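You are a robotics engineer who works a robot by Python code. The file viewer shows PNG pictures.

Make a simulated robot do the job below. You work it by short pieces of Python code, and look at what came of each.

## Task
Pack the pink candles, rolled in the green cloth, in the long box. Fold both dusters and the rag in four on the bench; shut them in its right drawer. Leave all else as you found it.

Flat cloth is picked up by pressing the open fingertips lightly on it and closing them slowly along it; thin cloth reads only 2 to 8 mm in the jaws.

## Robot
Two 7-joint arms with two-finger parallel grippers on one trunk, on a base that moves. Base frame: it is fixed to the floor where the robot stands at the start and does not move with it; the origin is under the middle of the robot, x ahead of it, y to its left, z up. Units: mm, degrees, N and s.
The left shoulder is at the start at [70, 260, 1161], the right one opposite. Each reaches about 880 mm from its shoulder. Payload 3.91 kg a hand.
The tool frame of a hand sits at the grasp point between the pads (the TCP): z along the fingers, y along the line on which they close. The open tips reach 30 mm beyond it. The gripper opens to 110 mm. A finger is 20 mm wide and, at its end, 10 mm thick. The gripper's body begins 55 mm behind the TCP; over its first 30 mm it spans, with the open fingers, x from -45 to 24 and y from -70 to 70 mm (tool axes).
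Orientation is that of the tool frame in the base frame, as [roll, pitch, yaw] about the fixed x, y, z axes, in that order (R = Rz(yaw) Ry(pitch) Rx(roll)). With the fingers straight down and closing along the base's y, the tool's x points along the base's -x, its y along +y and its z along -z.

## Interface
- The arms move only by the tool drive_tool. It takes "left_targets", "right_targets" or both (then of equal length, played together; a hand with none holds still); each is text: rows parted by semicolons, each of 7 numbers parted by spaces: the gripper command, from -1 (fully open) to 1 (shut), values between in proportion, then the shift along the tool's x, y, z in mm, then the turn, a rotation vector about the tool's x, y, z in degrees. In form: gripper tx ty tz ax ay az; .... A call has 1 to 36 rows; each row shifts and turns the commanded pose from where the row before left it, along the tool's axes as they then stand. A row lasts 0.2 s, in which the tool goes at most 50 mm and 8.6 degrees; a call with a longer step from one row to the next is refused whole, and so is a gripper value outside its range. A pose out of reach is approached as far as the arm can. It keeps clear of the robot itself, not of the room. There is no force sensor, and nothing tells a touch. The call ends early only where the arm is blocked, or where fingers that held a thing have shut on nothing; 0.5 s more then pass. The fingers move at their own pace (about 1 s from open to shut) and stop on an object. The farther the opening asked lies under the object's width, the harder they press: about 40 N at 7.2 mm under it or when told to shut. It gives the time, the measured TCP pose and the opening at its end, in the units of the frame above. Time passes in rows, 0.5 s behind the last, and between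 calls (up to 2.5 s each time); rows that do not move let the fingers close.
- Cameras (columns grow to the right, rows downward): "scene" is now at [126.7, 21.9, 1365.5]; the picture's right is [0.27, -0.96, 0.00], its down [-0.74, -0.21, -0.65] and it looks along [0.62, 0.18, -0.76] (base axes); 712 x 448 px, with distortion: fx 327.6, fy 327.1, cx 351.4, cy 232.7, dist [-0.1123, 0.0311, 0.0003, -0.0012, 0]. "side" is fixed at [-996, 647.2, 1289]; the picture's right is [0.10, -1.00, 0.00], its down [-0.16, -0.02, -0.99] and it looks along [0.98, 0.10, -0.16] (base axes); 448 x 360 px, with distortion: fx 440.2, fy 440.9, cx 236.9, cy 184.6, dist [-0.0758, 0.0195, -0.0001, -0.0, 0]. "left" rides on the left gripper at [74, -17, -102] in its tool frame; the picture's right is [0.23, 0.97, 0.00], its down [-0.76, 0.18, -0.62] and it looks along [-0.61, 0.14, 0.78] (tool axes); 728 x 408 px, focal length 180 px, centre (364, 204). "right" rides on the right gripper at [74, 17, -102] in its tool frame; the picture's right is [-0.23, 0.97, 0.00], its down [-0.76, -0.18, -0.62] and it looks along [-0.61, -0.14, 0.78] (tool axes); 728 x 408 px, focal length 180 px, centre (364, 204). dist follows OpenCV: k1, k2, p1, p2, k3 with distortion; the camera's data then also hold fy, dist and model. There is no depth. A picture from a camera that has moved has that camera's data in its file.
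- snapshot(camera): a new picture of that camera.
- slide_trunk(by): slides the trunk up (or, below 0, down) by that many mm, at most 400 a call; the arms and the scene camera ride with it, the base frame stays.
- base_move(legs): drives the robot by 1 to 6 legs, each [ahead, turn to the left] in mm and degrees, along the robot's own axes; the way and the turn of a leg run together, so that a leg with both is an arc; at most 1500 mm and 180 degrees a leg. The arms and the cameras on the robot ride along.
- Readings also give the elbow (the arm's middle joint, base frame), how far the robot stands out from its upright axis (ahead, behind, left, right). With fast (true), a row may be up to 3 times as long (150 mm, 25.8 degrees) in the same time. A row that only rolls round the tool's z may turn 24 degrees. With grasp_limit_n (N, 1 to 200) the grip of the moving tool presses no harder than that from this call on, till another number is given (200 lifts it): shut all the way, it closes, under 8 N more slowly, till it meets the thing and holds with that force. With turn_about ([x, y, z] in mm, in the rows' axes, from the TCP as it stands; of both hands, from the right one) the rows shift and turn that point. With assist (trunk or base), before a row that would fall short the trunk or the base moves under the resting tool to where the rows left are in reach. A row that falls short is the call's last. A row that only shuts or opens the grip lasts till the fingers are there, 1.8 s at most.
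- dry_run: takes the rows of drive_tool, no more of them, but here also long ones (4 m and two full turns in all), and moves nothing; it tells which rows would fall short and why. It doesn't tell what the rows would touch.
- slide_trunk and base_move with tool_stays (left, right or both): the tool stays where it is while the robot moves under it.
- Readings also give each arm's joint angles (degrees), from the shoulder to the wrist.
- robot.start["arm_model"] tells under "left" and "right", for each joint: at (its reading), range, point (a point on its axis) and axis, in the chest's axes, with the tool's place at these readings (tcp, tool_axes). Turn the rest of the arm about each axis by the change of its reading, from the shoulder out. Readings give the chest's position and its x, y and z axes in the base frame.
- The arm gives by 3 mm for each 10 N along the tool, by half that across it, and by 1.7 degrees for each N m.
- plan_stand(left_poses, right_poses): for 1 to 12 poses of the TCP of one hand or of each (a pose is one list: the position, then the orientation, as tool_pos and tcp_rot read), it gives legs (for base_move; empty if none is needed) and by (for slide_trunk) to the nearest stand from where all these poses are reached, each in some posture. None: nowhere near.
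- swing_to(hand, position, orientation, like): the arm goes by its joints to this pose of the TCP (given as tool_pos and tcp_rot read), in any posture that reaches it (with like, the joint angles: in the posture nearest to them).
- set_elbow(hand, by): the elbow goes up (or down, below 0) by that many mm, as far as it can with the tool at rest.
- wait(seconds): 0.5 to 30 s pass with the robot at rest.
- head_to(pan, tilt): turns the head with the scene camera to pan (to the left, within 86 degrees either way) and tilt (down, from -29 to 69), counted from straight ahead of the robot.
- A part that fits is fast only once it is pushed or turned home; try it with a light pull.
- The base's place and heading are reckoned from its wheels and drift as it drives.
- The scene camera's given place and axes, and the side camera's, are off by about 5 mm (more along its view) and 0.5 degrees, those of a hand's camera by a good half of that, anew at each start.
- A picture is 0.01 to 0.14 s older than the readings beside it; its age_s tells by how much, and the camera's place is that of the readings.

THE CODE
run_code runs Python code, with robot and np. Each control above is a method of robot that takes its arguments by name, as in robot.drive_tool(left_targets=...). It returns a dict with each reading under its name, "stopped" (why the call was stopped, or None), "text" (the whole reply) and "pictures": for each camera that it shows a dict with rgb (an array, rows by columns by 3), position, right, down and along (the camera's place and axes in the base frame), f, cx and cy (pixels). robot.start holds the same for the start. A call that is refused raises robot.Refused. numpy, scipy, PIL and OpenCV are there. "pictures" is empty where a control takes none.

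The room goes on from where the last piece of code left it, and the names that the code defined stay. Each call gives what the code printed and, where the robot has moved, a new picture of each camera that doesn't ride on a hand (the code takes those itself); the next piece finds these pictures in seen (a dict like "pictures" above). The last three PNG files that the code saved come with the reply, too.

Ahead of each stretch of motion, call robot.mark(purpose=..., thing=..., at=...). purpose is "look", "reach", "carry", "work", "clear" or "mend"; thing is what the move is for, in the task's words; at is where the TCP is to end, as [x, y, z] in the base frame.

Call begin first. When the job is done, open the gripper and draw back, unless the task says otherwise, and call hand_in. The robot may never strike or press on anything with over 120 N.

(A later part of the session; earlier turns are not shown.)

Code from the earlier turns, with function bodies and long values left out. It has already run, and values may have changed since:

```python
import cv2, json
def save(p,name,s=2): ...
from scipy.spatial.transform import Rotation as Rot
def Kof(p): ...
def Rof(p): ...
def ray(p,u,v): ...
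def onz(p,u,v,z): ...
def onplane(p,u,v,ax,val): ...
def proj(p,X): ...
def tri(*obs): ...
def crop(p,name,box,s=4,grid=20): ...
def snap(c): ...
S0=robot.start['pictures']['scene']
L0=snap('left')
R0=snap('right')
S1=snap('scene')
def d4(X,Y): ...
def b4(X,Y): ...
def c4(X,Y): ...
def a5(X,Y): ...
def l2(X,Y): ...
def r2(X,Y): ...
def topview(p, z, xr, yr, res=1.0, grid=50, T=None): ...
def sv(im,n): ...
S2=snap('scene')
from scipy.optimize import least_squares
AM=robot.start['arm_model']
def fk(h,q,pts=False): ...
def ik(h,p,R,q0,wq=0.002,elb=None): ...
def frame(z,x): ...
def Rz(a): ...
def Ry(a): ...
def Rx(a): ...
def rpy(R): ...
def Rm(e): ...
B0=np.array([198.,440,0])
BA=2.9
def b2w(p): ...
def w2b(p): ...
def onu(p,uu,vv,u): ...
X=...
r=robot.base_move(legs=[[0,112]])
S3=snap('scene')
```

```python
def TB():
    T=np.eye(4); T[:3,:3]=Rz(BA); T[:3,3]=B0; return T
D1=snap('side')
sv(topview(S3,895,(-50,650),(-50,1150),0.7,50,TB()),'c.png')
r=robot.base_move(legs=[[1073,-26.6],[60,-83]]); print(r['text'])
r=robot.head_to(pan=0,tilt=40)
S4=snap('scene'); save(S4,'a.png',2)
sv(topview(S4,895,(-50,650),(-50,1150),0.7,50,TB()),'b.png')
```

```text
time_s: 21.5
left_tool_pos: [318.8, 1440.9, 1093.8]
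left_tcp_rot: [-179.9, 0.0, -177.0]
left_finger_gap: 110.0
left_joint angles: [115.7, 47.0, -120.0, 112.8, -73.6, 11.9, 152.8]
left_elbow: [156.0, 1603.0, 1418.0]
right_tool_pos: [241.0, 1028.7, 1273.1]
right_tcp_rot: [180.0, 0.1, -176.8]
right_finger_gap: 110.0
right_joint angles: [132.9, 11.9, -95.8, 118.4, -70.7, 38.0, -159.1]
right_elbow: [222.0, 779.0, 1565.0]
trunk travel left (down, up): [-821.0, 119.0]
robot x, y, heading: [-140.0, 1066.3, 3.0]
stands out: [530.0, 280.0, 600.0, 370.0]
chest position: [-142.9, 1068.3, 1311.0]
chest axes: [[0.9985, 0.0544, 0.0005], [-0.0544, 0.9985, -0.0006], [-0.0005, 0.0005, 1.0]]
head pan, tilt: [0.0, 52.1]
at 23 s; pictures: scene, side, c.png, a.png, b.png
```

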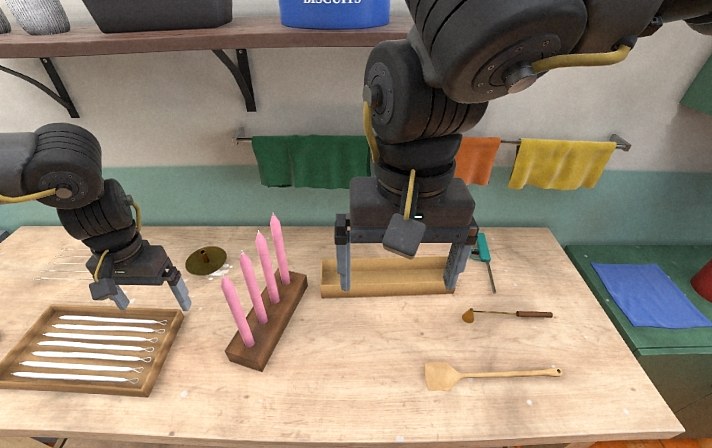

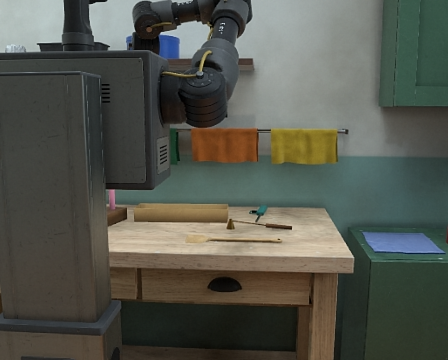

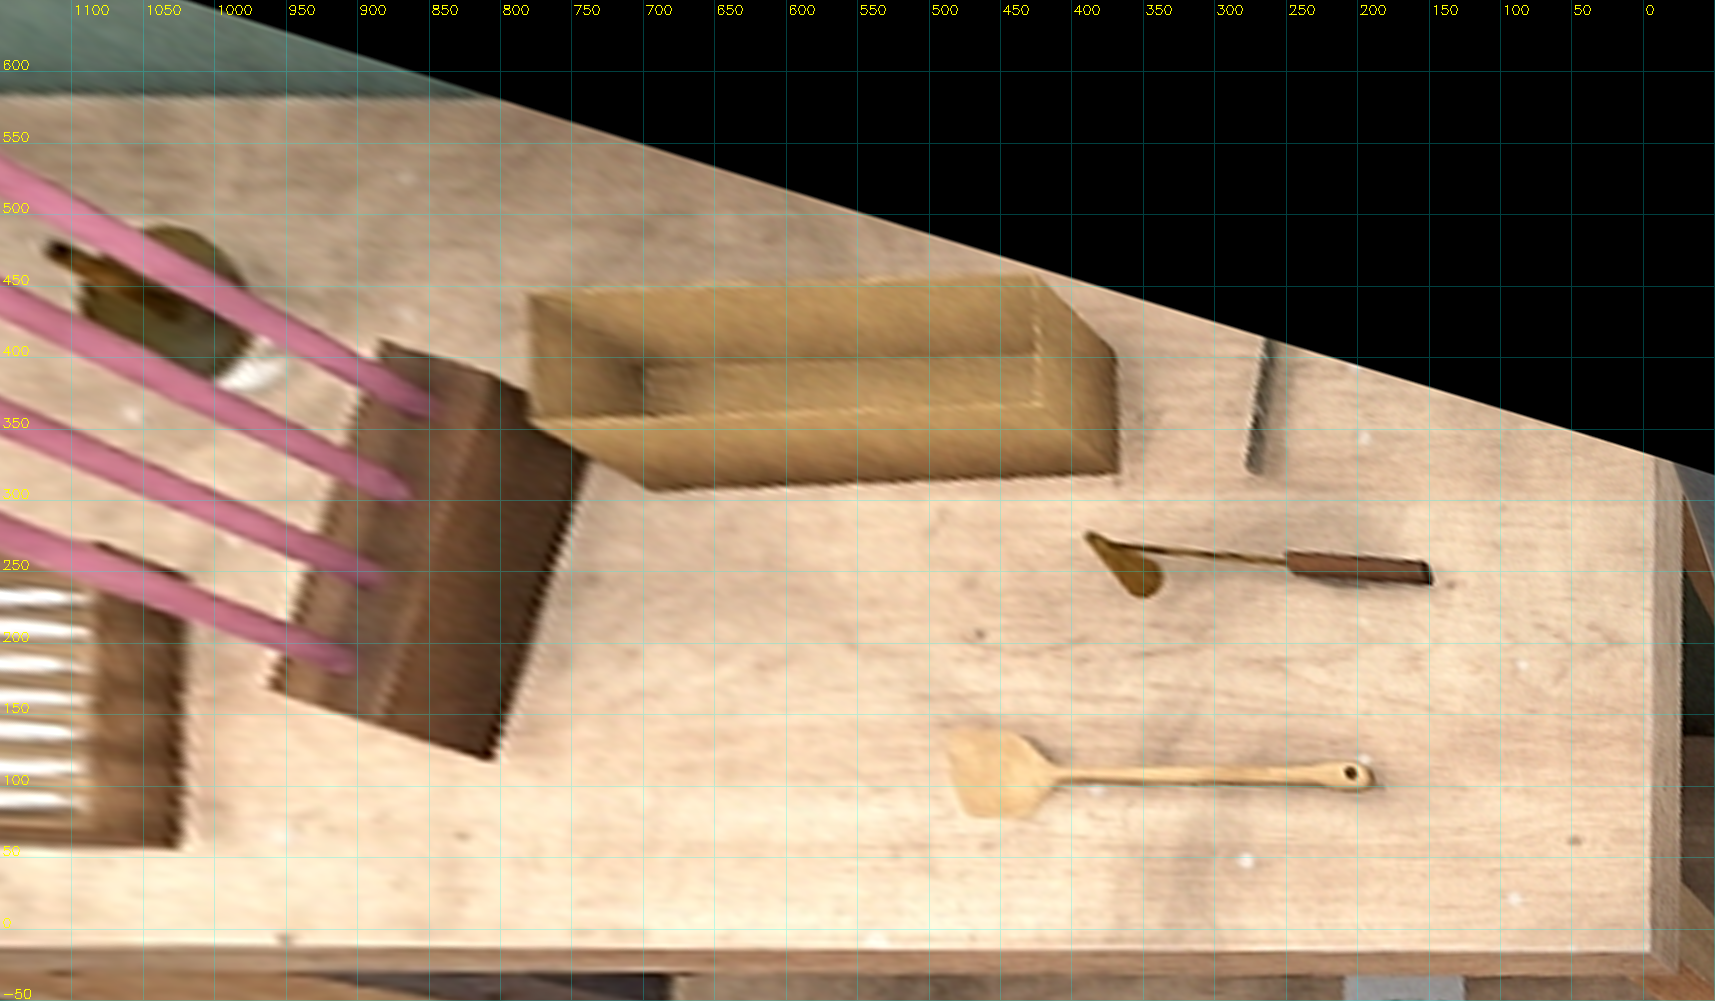

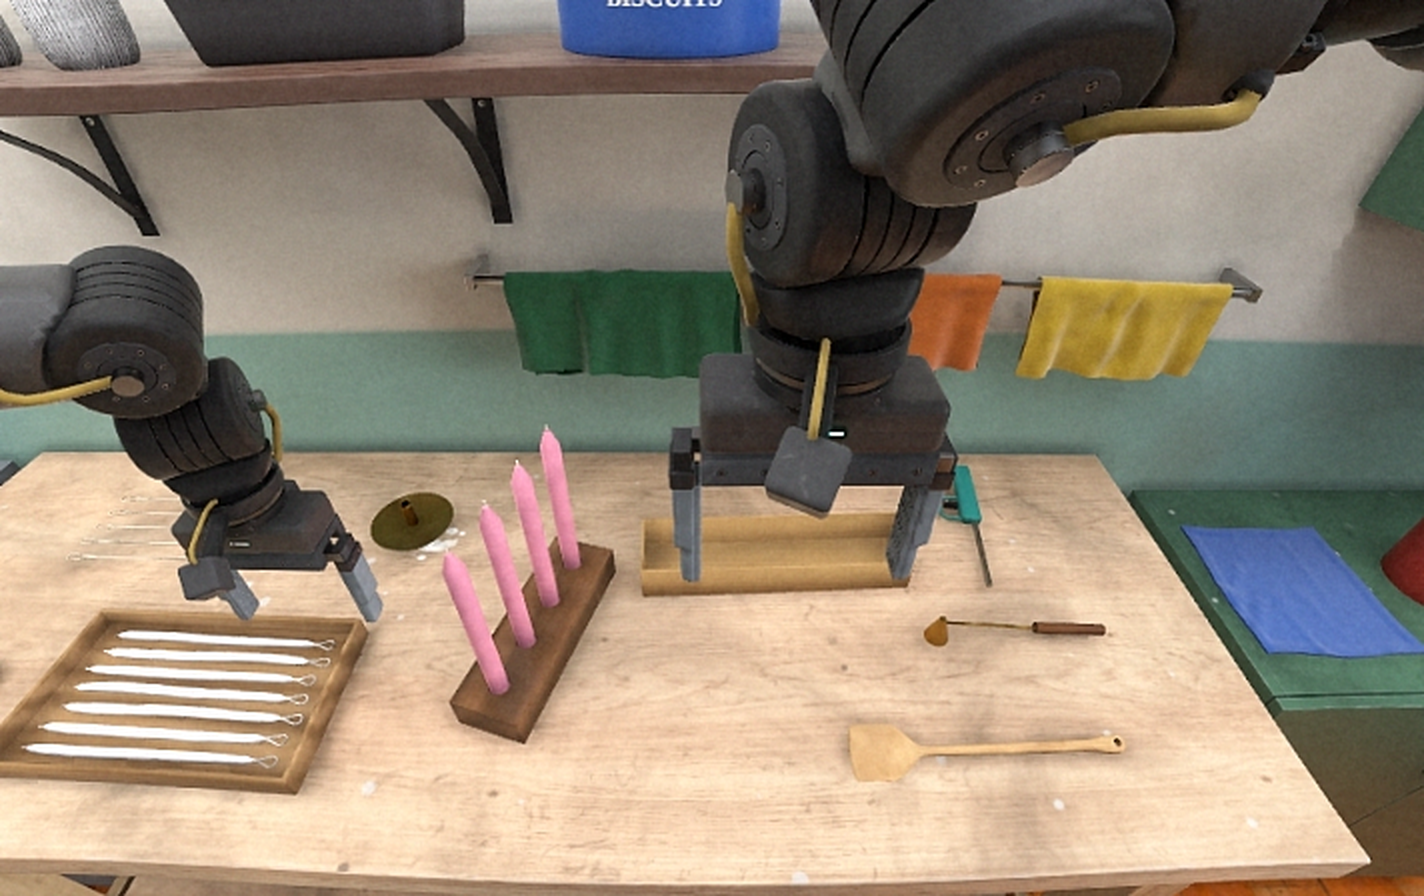

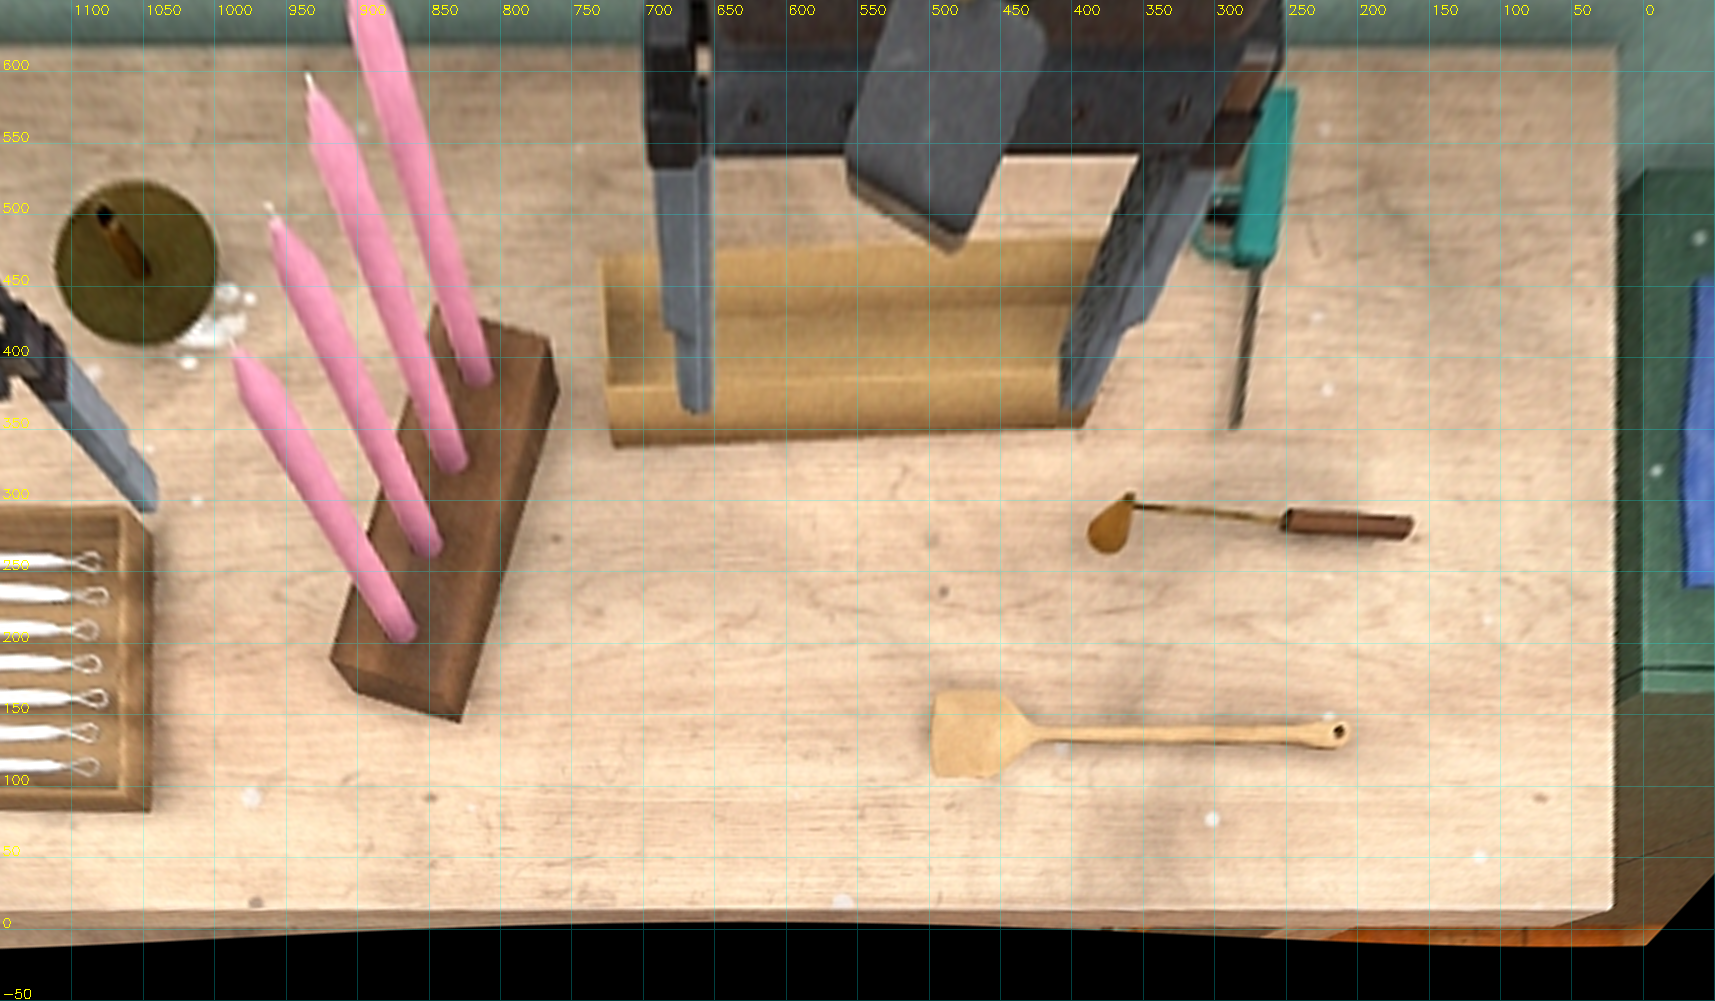

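```python
L4=snap('left'); R4=snap('right'); st4=r
save(L4,'a.png',2); save(R4,'b.png',2)
a=topview(R4,895,(-50,450),(0,1150),0.7,50,TB()); b=topview(L4,895,(-50,450),(0,1150),0.7,50,TB())
sv(np.vstack([a,b]),'c.png')
```

```text
at 23 s; pictures: a.png, b.png, c.png
```

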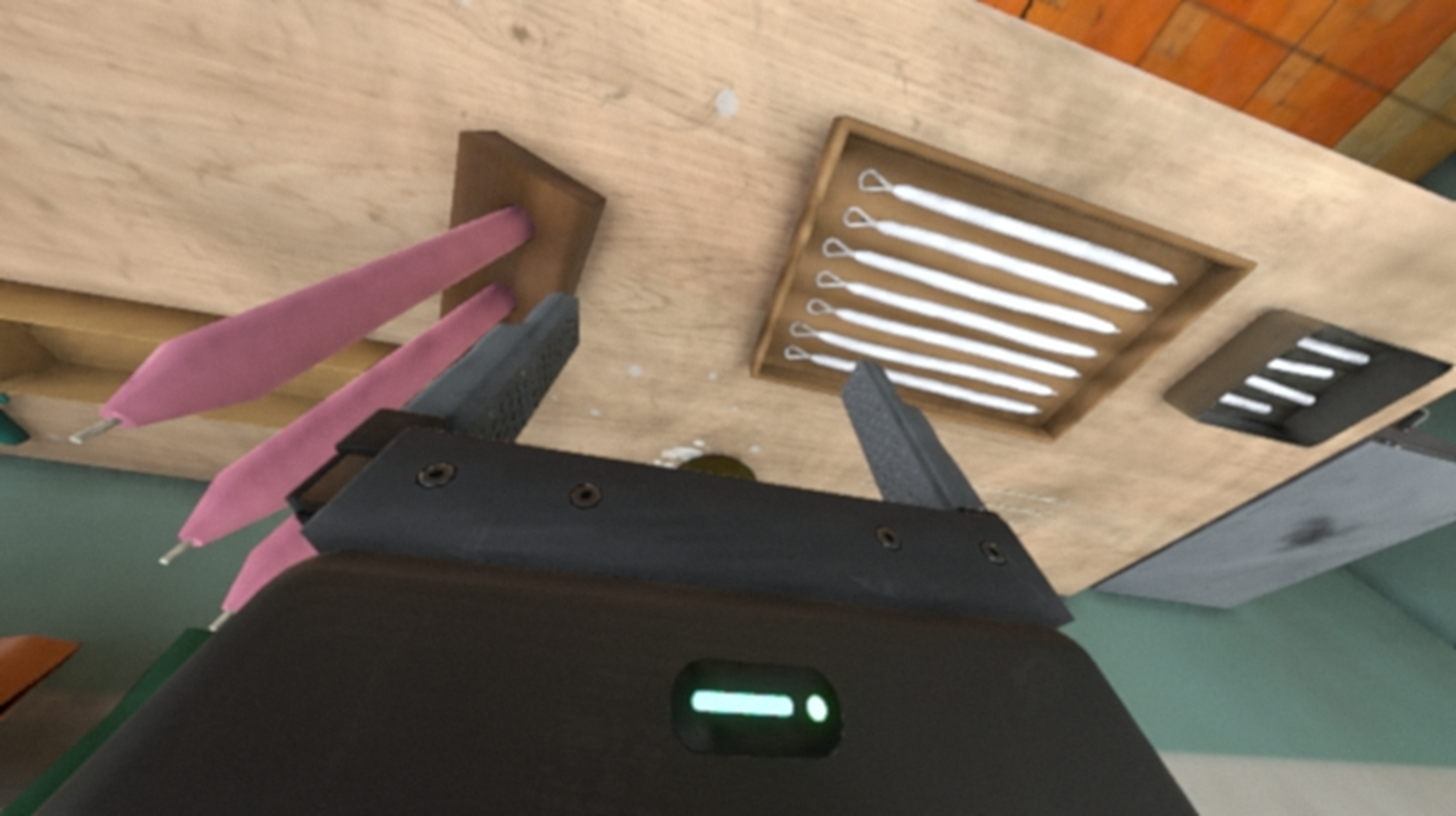

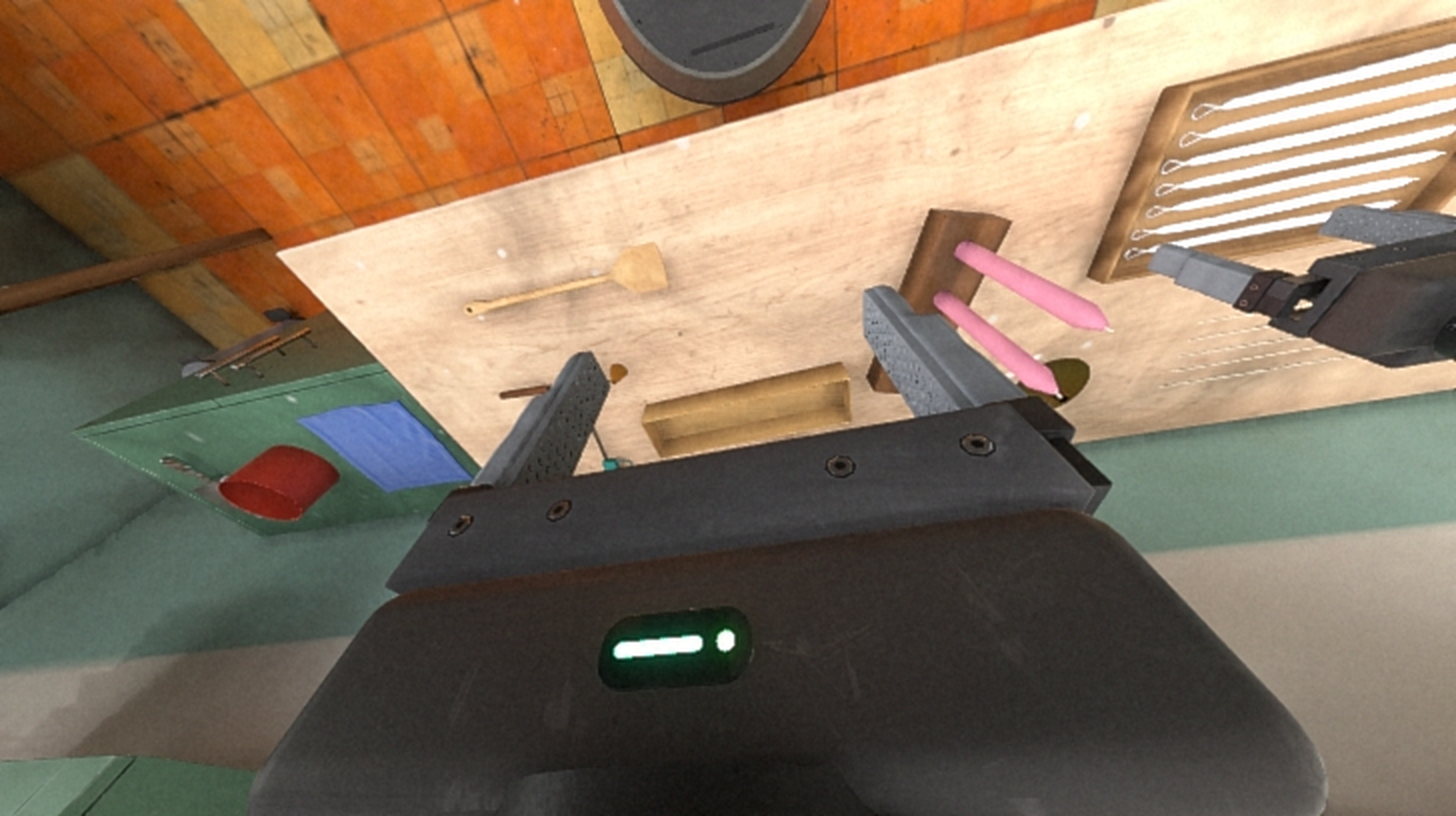

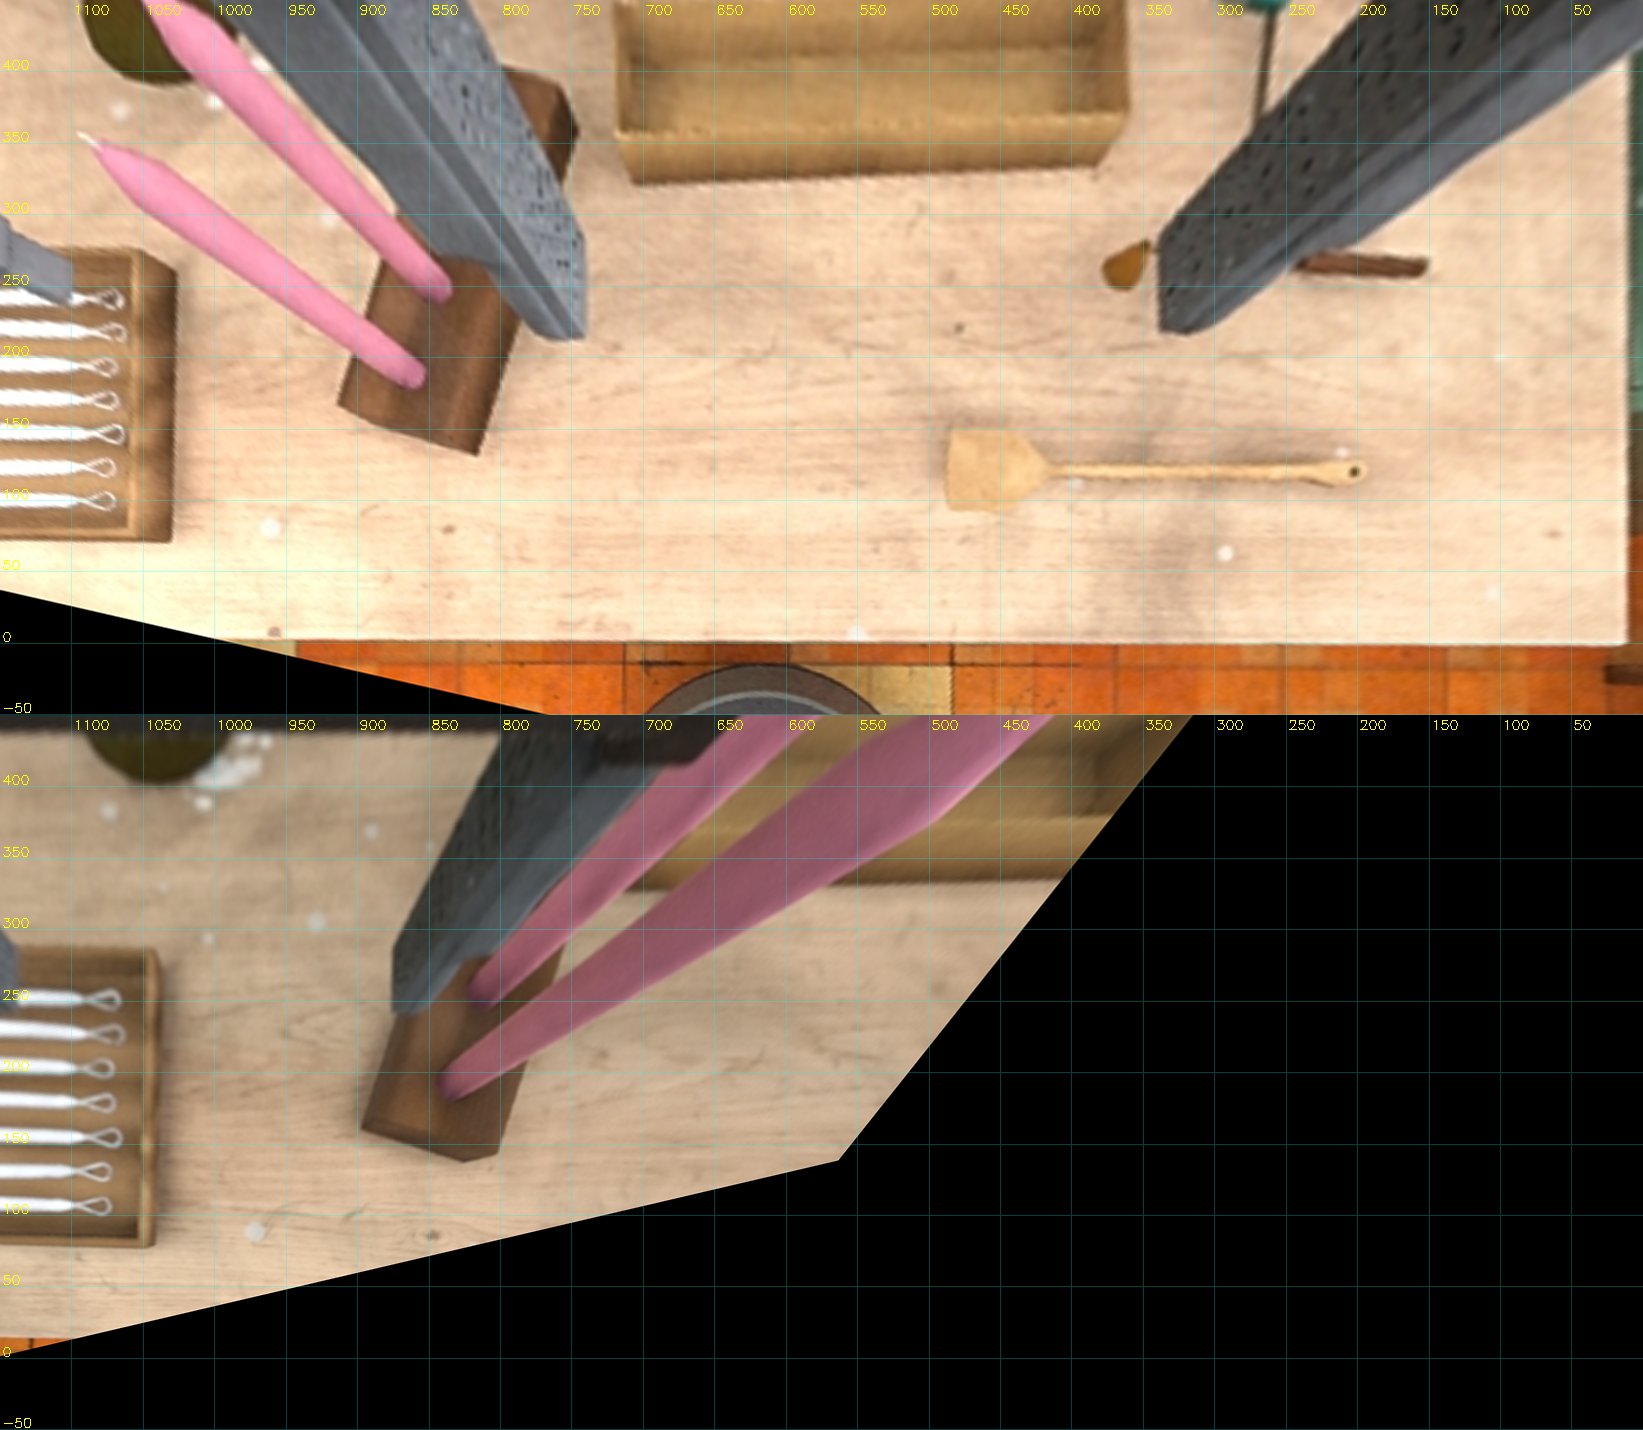

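```python
def hp(im):
    g=cv2.cvtColor(im,cv2.COLOR_RGB2GRAY).astype(np.float32); g=cv2.GaussianBlur(g,(0,0),1.2)
    return (g-cv2.GaussianBlur(g,(0,0),9))/(cv2.GaussianBlur(g,(0,0),9)+10)
def woodmask(im):
    h=cv2.cvtColor(cv2.GaussianBlur(im,(0,0),2),cv2.COLOR_RGB2HSV)
    return ((h[...,2]>110)&(h[...,1]<100)&((h[...,0]<35)|(h[...,1]<25))&((h[...,0]>4)|(h[...,1]<25))).astype(np.uint8)
XR=(-50,650);YR=(-50,1500)
ref=topview(S4,895,XR,YR,1.0,0,TB()); refh=hp(ref); refm=woodmask(ref)
W=22
gp=[(u,v) for u in range(45,600,30) for v in range(60,1400,30)]
gp=[(u,v) for u,v in gp if refm[XR[1]-u-W-6:XR[1]-u+W+7,YR[1]-v-W-6:YR[1]-v+W+7].min()>0]
print(len(gp))
def match(p,off=(0,0),sr=14,thr=0.62,z=895,T=None):
    T=TB() if T is None else T
    im=topview(p,z,XR,YR,1.0,0,T); ih=hp(im); m=woodmask(im); out={}
    for u,v in gp:
        r0=XR[1]-u;c0=YR[1]-v; t=refh[r0-W:r0+W+1,c0-W:c0+W+1]
        r1=r0-off[0];c1=c0-off[1]
        if r1-W-sr<0 or c1-W-sr<0: continue
        s=ih[r1-W-sr:r1+W+sr+1,c1-W-sr:c1+W+sr+1]
        if s.shape!=(2*(W+sr)+1,)*2: continue
        cc=cv2.matchTemplate(s,t,cv2.TM_CCOEFF_NORMED); i,j=np.unravel_index(cc.argmax(),cc.shape)
        if cc[i,j]<thr or min(i,j)==0 or max(i,j)==2*sr: continue
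        rr=r1-sr+i; c_=c1-sr+j
        if m[rr-W-4:rr+W+5,c_-W-4:c_+W+5].min()==0: continue
        di=0.5*(cc[i-1,j]-cc[i+1,j])/(cc[i-1,j]-2*cc[i,j]+cc[i+1,j]); dj=0.5*(cc[i,j-1]-cc[i,j+1])/(cc[i,j-1]-2*cc[i,j]+cc[i,j+1])
        P=np.array([XR[1]-rr-di,YR[1]-c_-dj,z]); out[(u,v)]=(proj(p,T[:3,:3]@P+T[:3,3])[0],P[:2]-[u,v],cc[i,j])
    return out
views={'S4':(S4,'scene',4),'R4':(R4,'right',4),'L4':(L4,'left',4),'S3':(S3,'scene',3),'S0':(S0,'scene',0),'S1':(S1,'scene',0),'S2':(S2,'scene',0),'L0':(L0,'left',0),'R0':(R0,'right',0)}
offs={'R4':(-14,-10),'L4':(-5,-3),'S3':(-28,-22),'S0':(-20,-22),'S1':(-20,-22),'S2':(-20,-22),'L0':(-20,-22),'R0':(-25,-25)}
M={'S4':{k:(proj(S4,b2w([k[0],k[1],895]))[0],np.zeros(2),1) for k in gp}}
for k,o in offs.items():
    M[k]=match(views[k][0],o); d=np.array([x[1] for x in M[k].values()]); print(k,len(d),np.median(d,0) if len(d) else '',d.std(0) if len(d) else '')
crop(S4,'a.png',(300,160,500,310),8); crop(S4,'b.png',(80,190,320,380),7)
```

```text
313
R4 200 [-14.5 -10.8] [1.8 2. ]
L4 49 [-8.1 -3.5] [4.2 2.1]
S3 216 [-29.3 -24.4] [2.3 2.3]
S0 84 [-11.7 -30.5] [1.  2.1]
S1 94 [-15.2 -16.7] [0.8 3. ]
S2 93 [-24.9 -21.4] [2.5 3.5]
L0 1 [-31.  -22.2] [0. 0.]
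R0 1 [-33.1 -17.3] [0. 0.]
at 23 s; pictures: a.png, b.png
```

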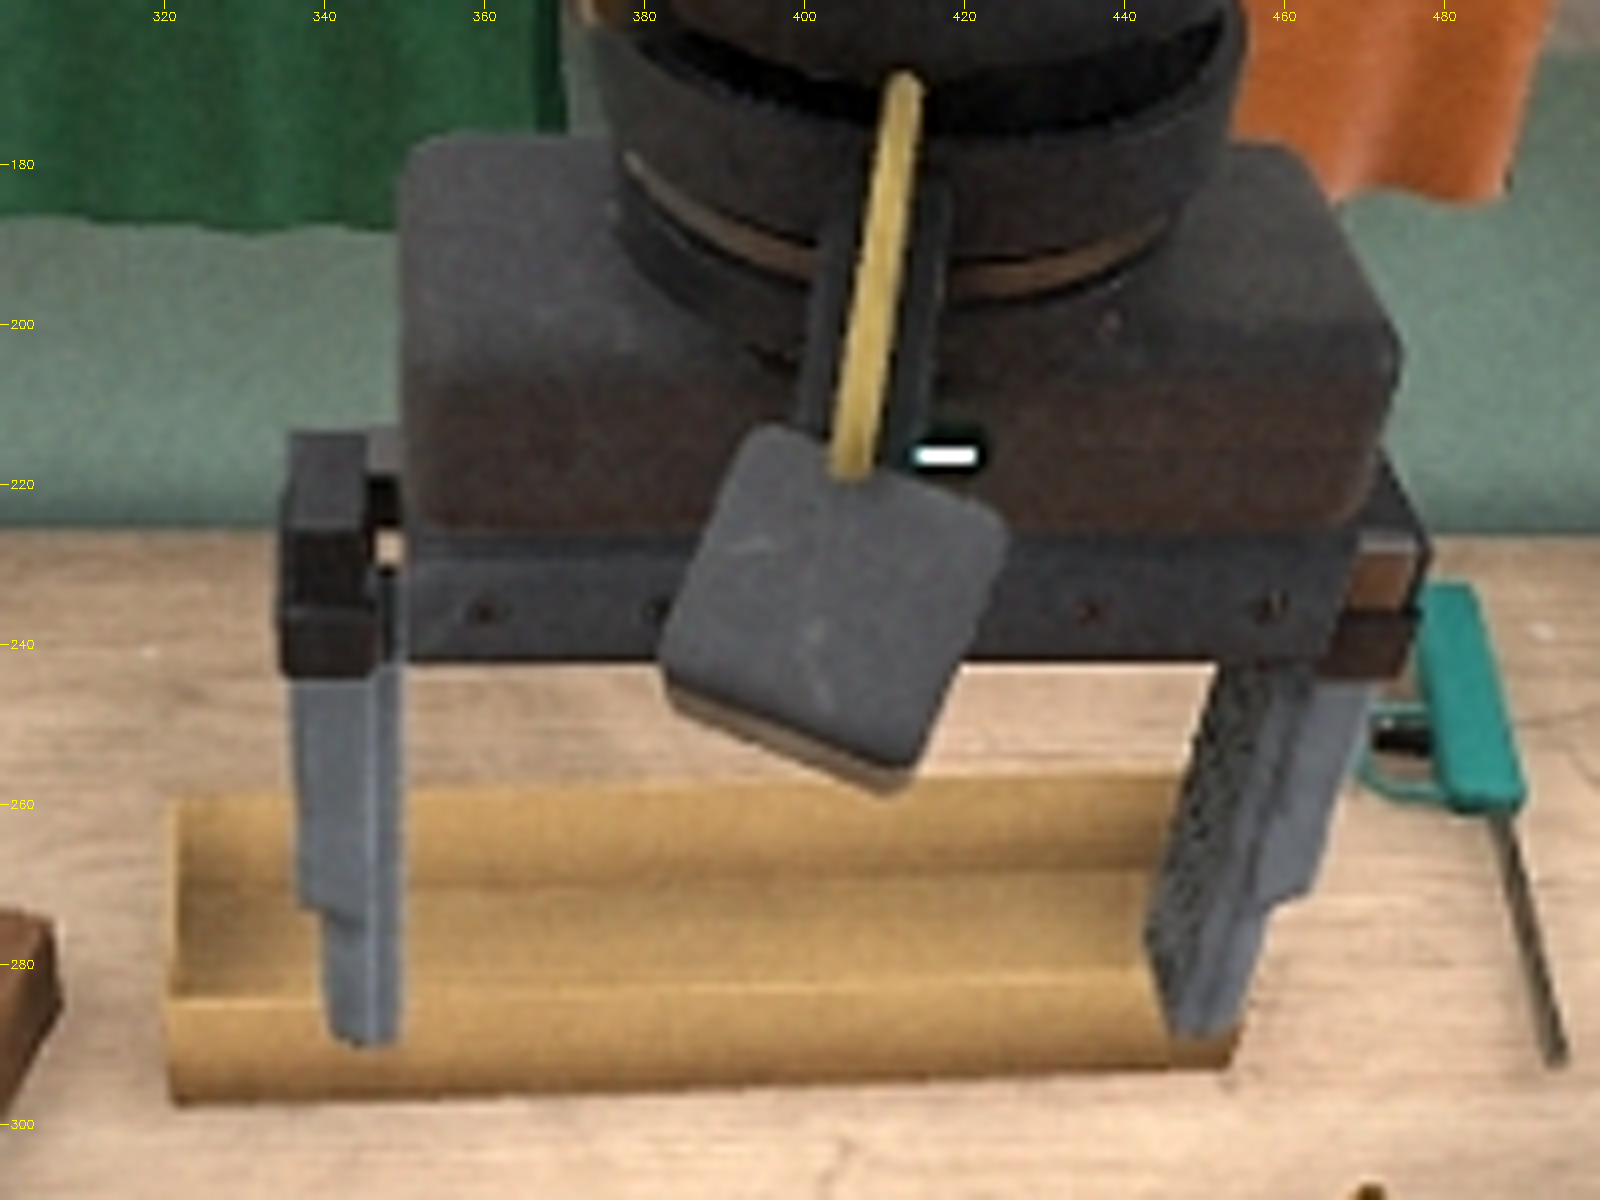

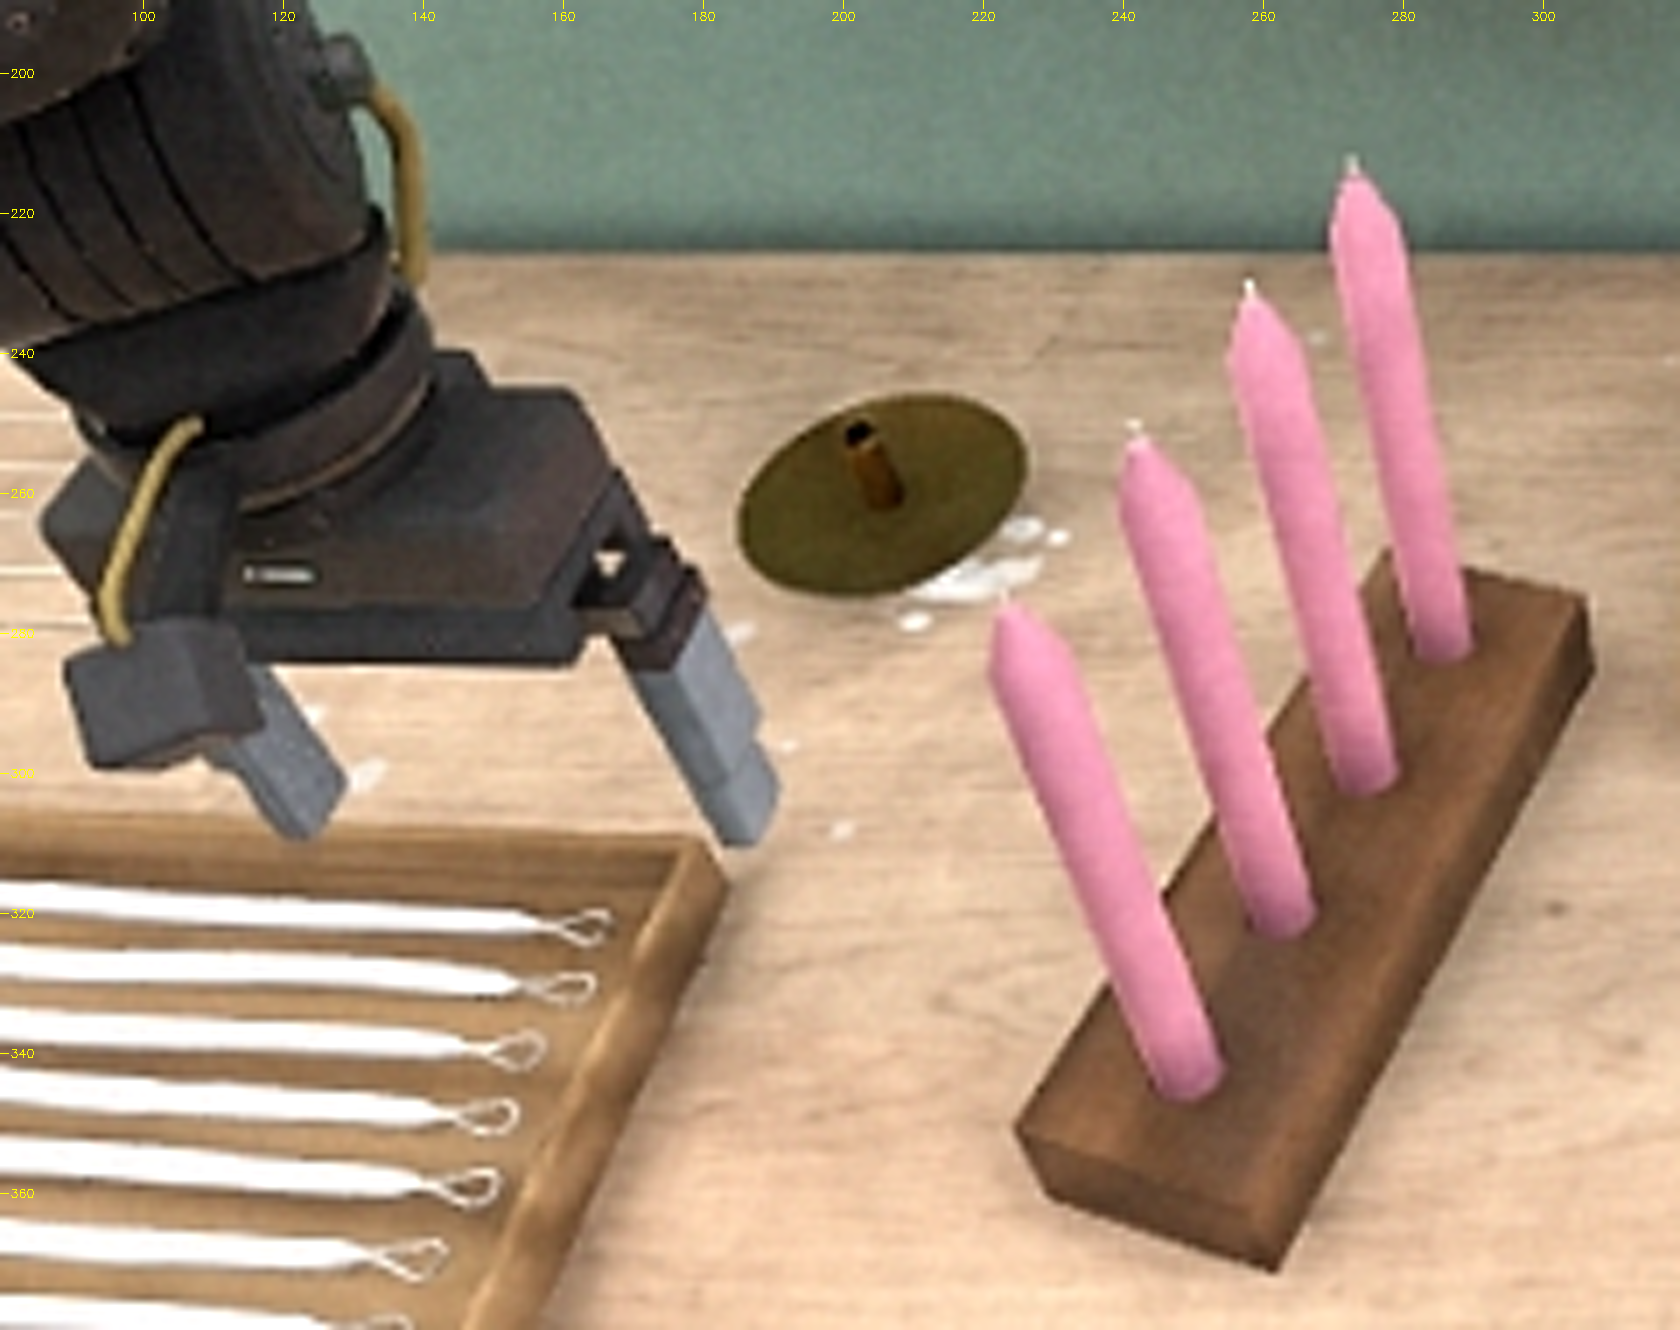

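```python
def toolT(r,h): return np.array(r[h+'_tool_pos'],float),Rm(r[h+'_tcp_rot'])
def cropim(p,box,s=4,pts=None):
    x0,y0,x1,y1=box
    im=cv2.resize(np.ascontiguousarray(p['rgb'][y0:y1,x0:x1]),None,fx=s,fy=s,interpolation=cv2.INTER_CUBIC)
    if pts is not None:
        for u,v in proj(p,pts): cv2.circle(im,(int((u-x0+.5)*s),int((v-y0+.5)*s)),2,(255,0,0),-1)
    return im
def fpts(r,h,g=110):
    p,R=toolT(r,h); return np.array([p+R@[x,s*y,30] for x in(-10,10) for y in (g/2,g/2+10) for s in(1,-1)])
a=cropim(L4,(250,130,470,230),8,fpts(st4,'left')); b=cropim(R4,(250,130,470,230),8,fpts(st4,'right'))
sv(np.vstack([a,b]),'a.png')
crop(R4,'b.png',(490,100,728,220),7)
```

```text
at 23 s; pictures: a.png, b.png
```

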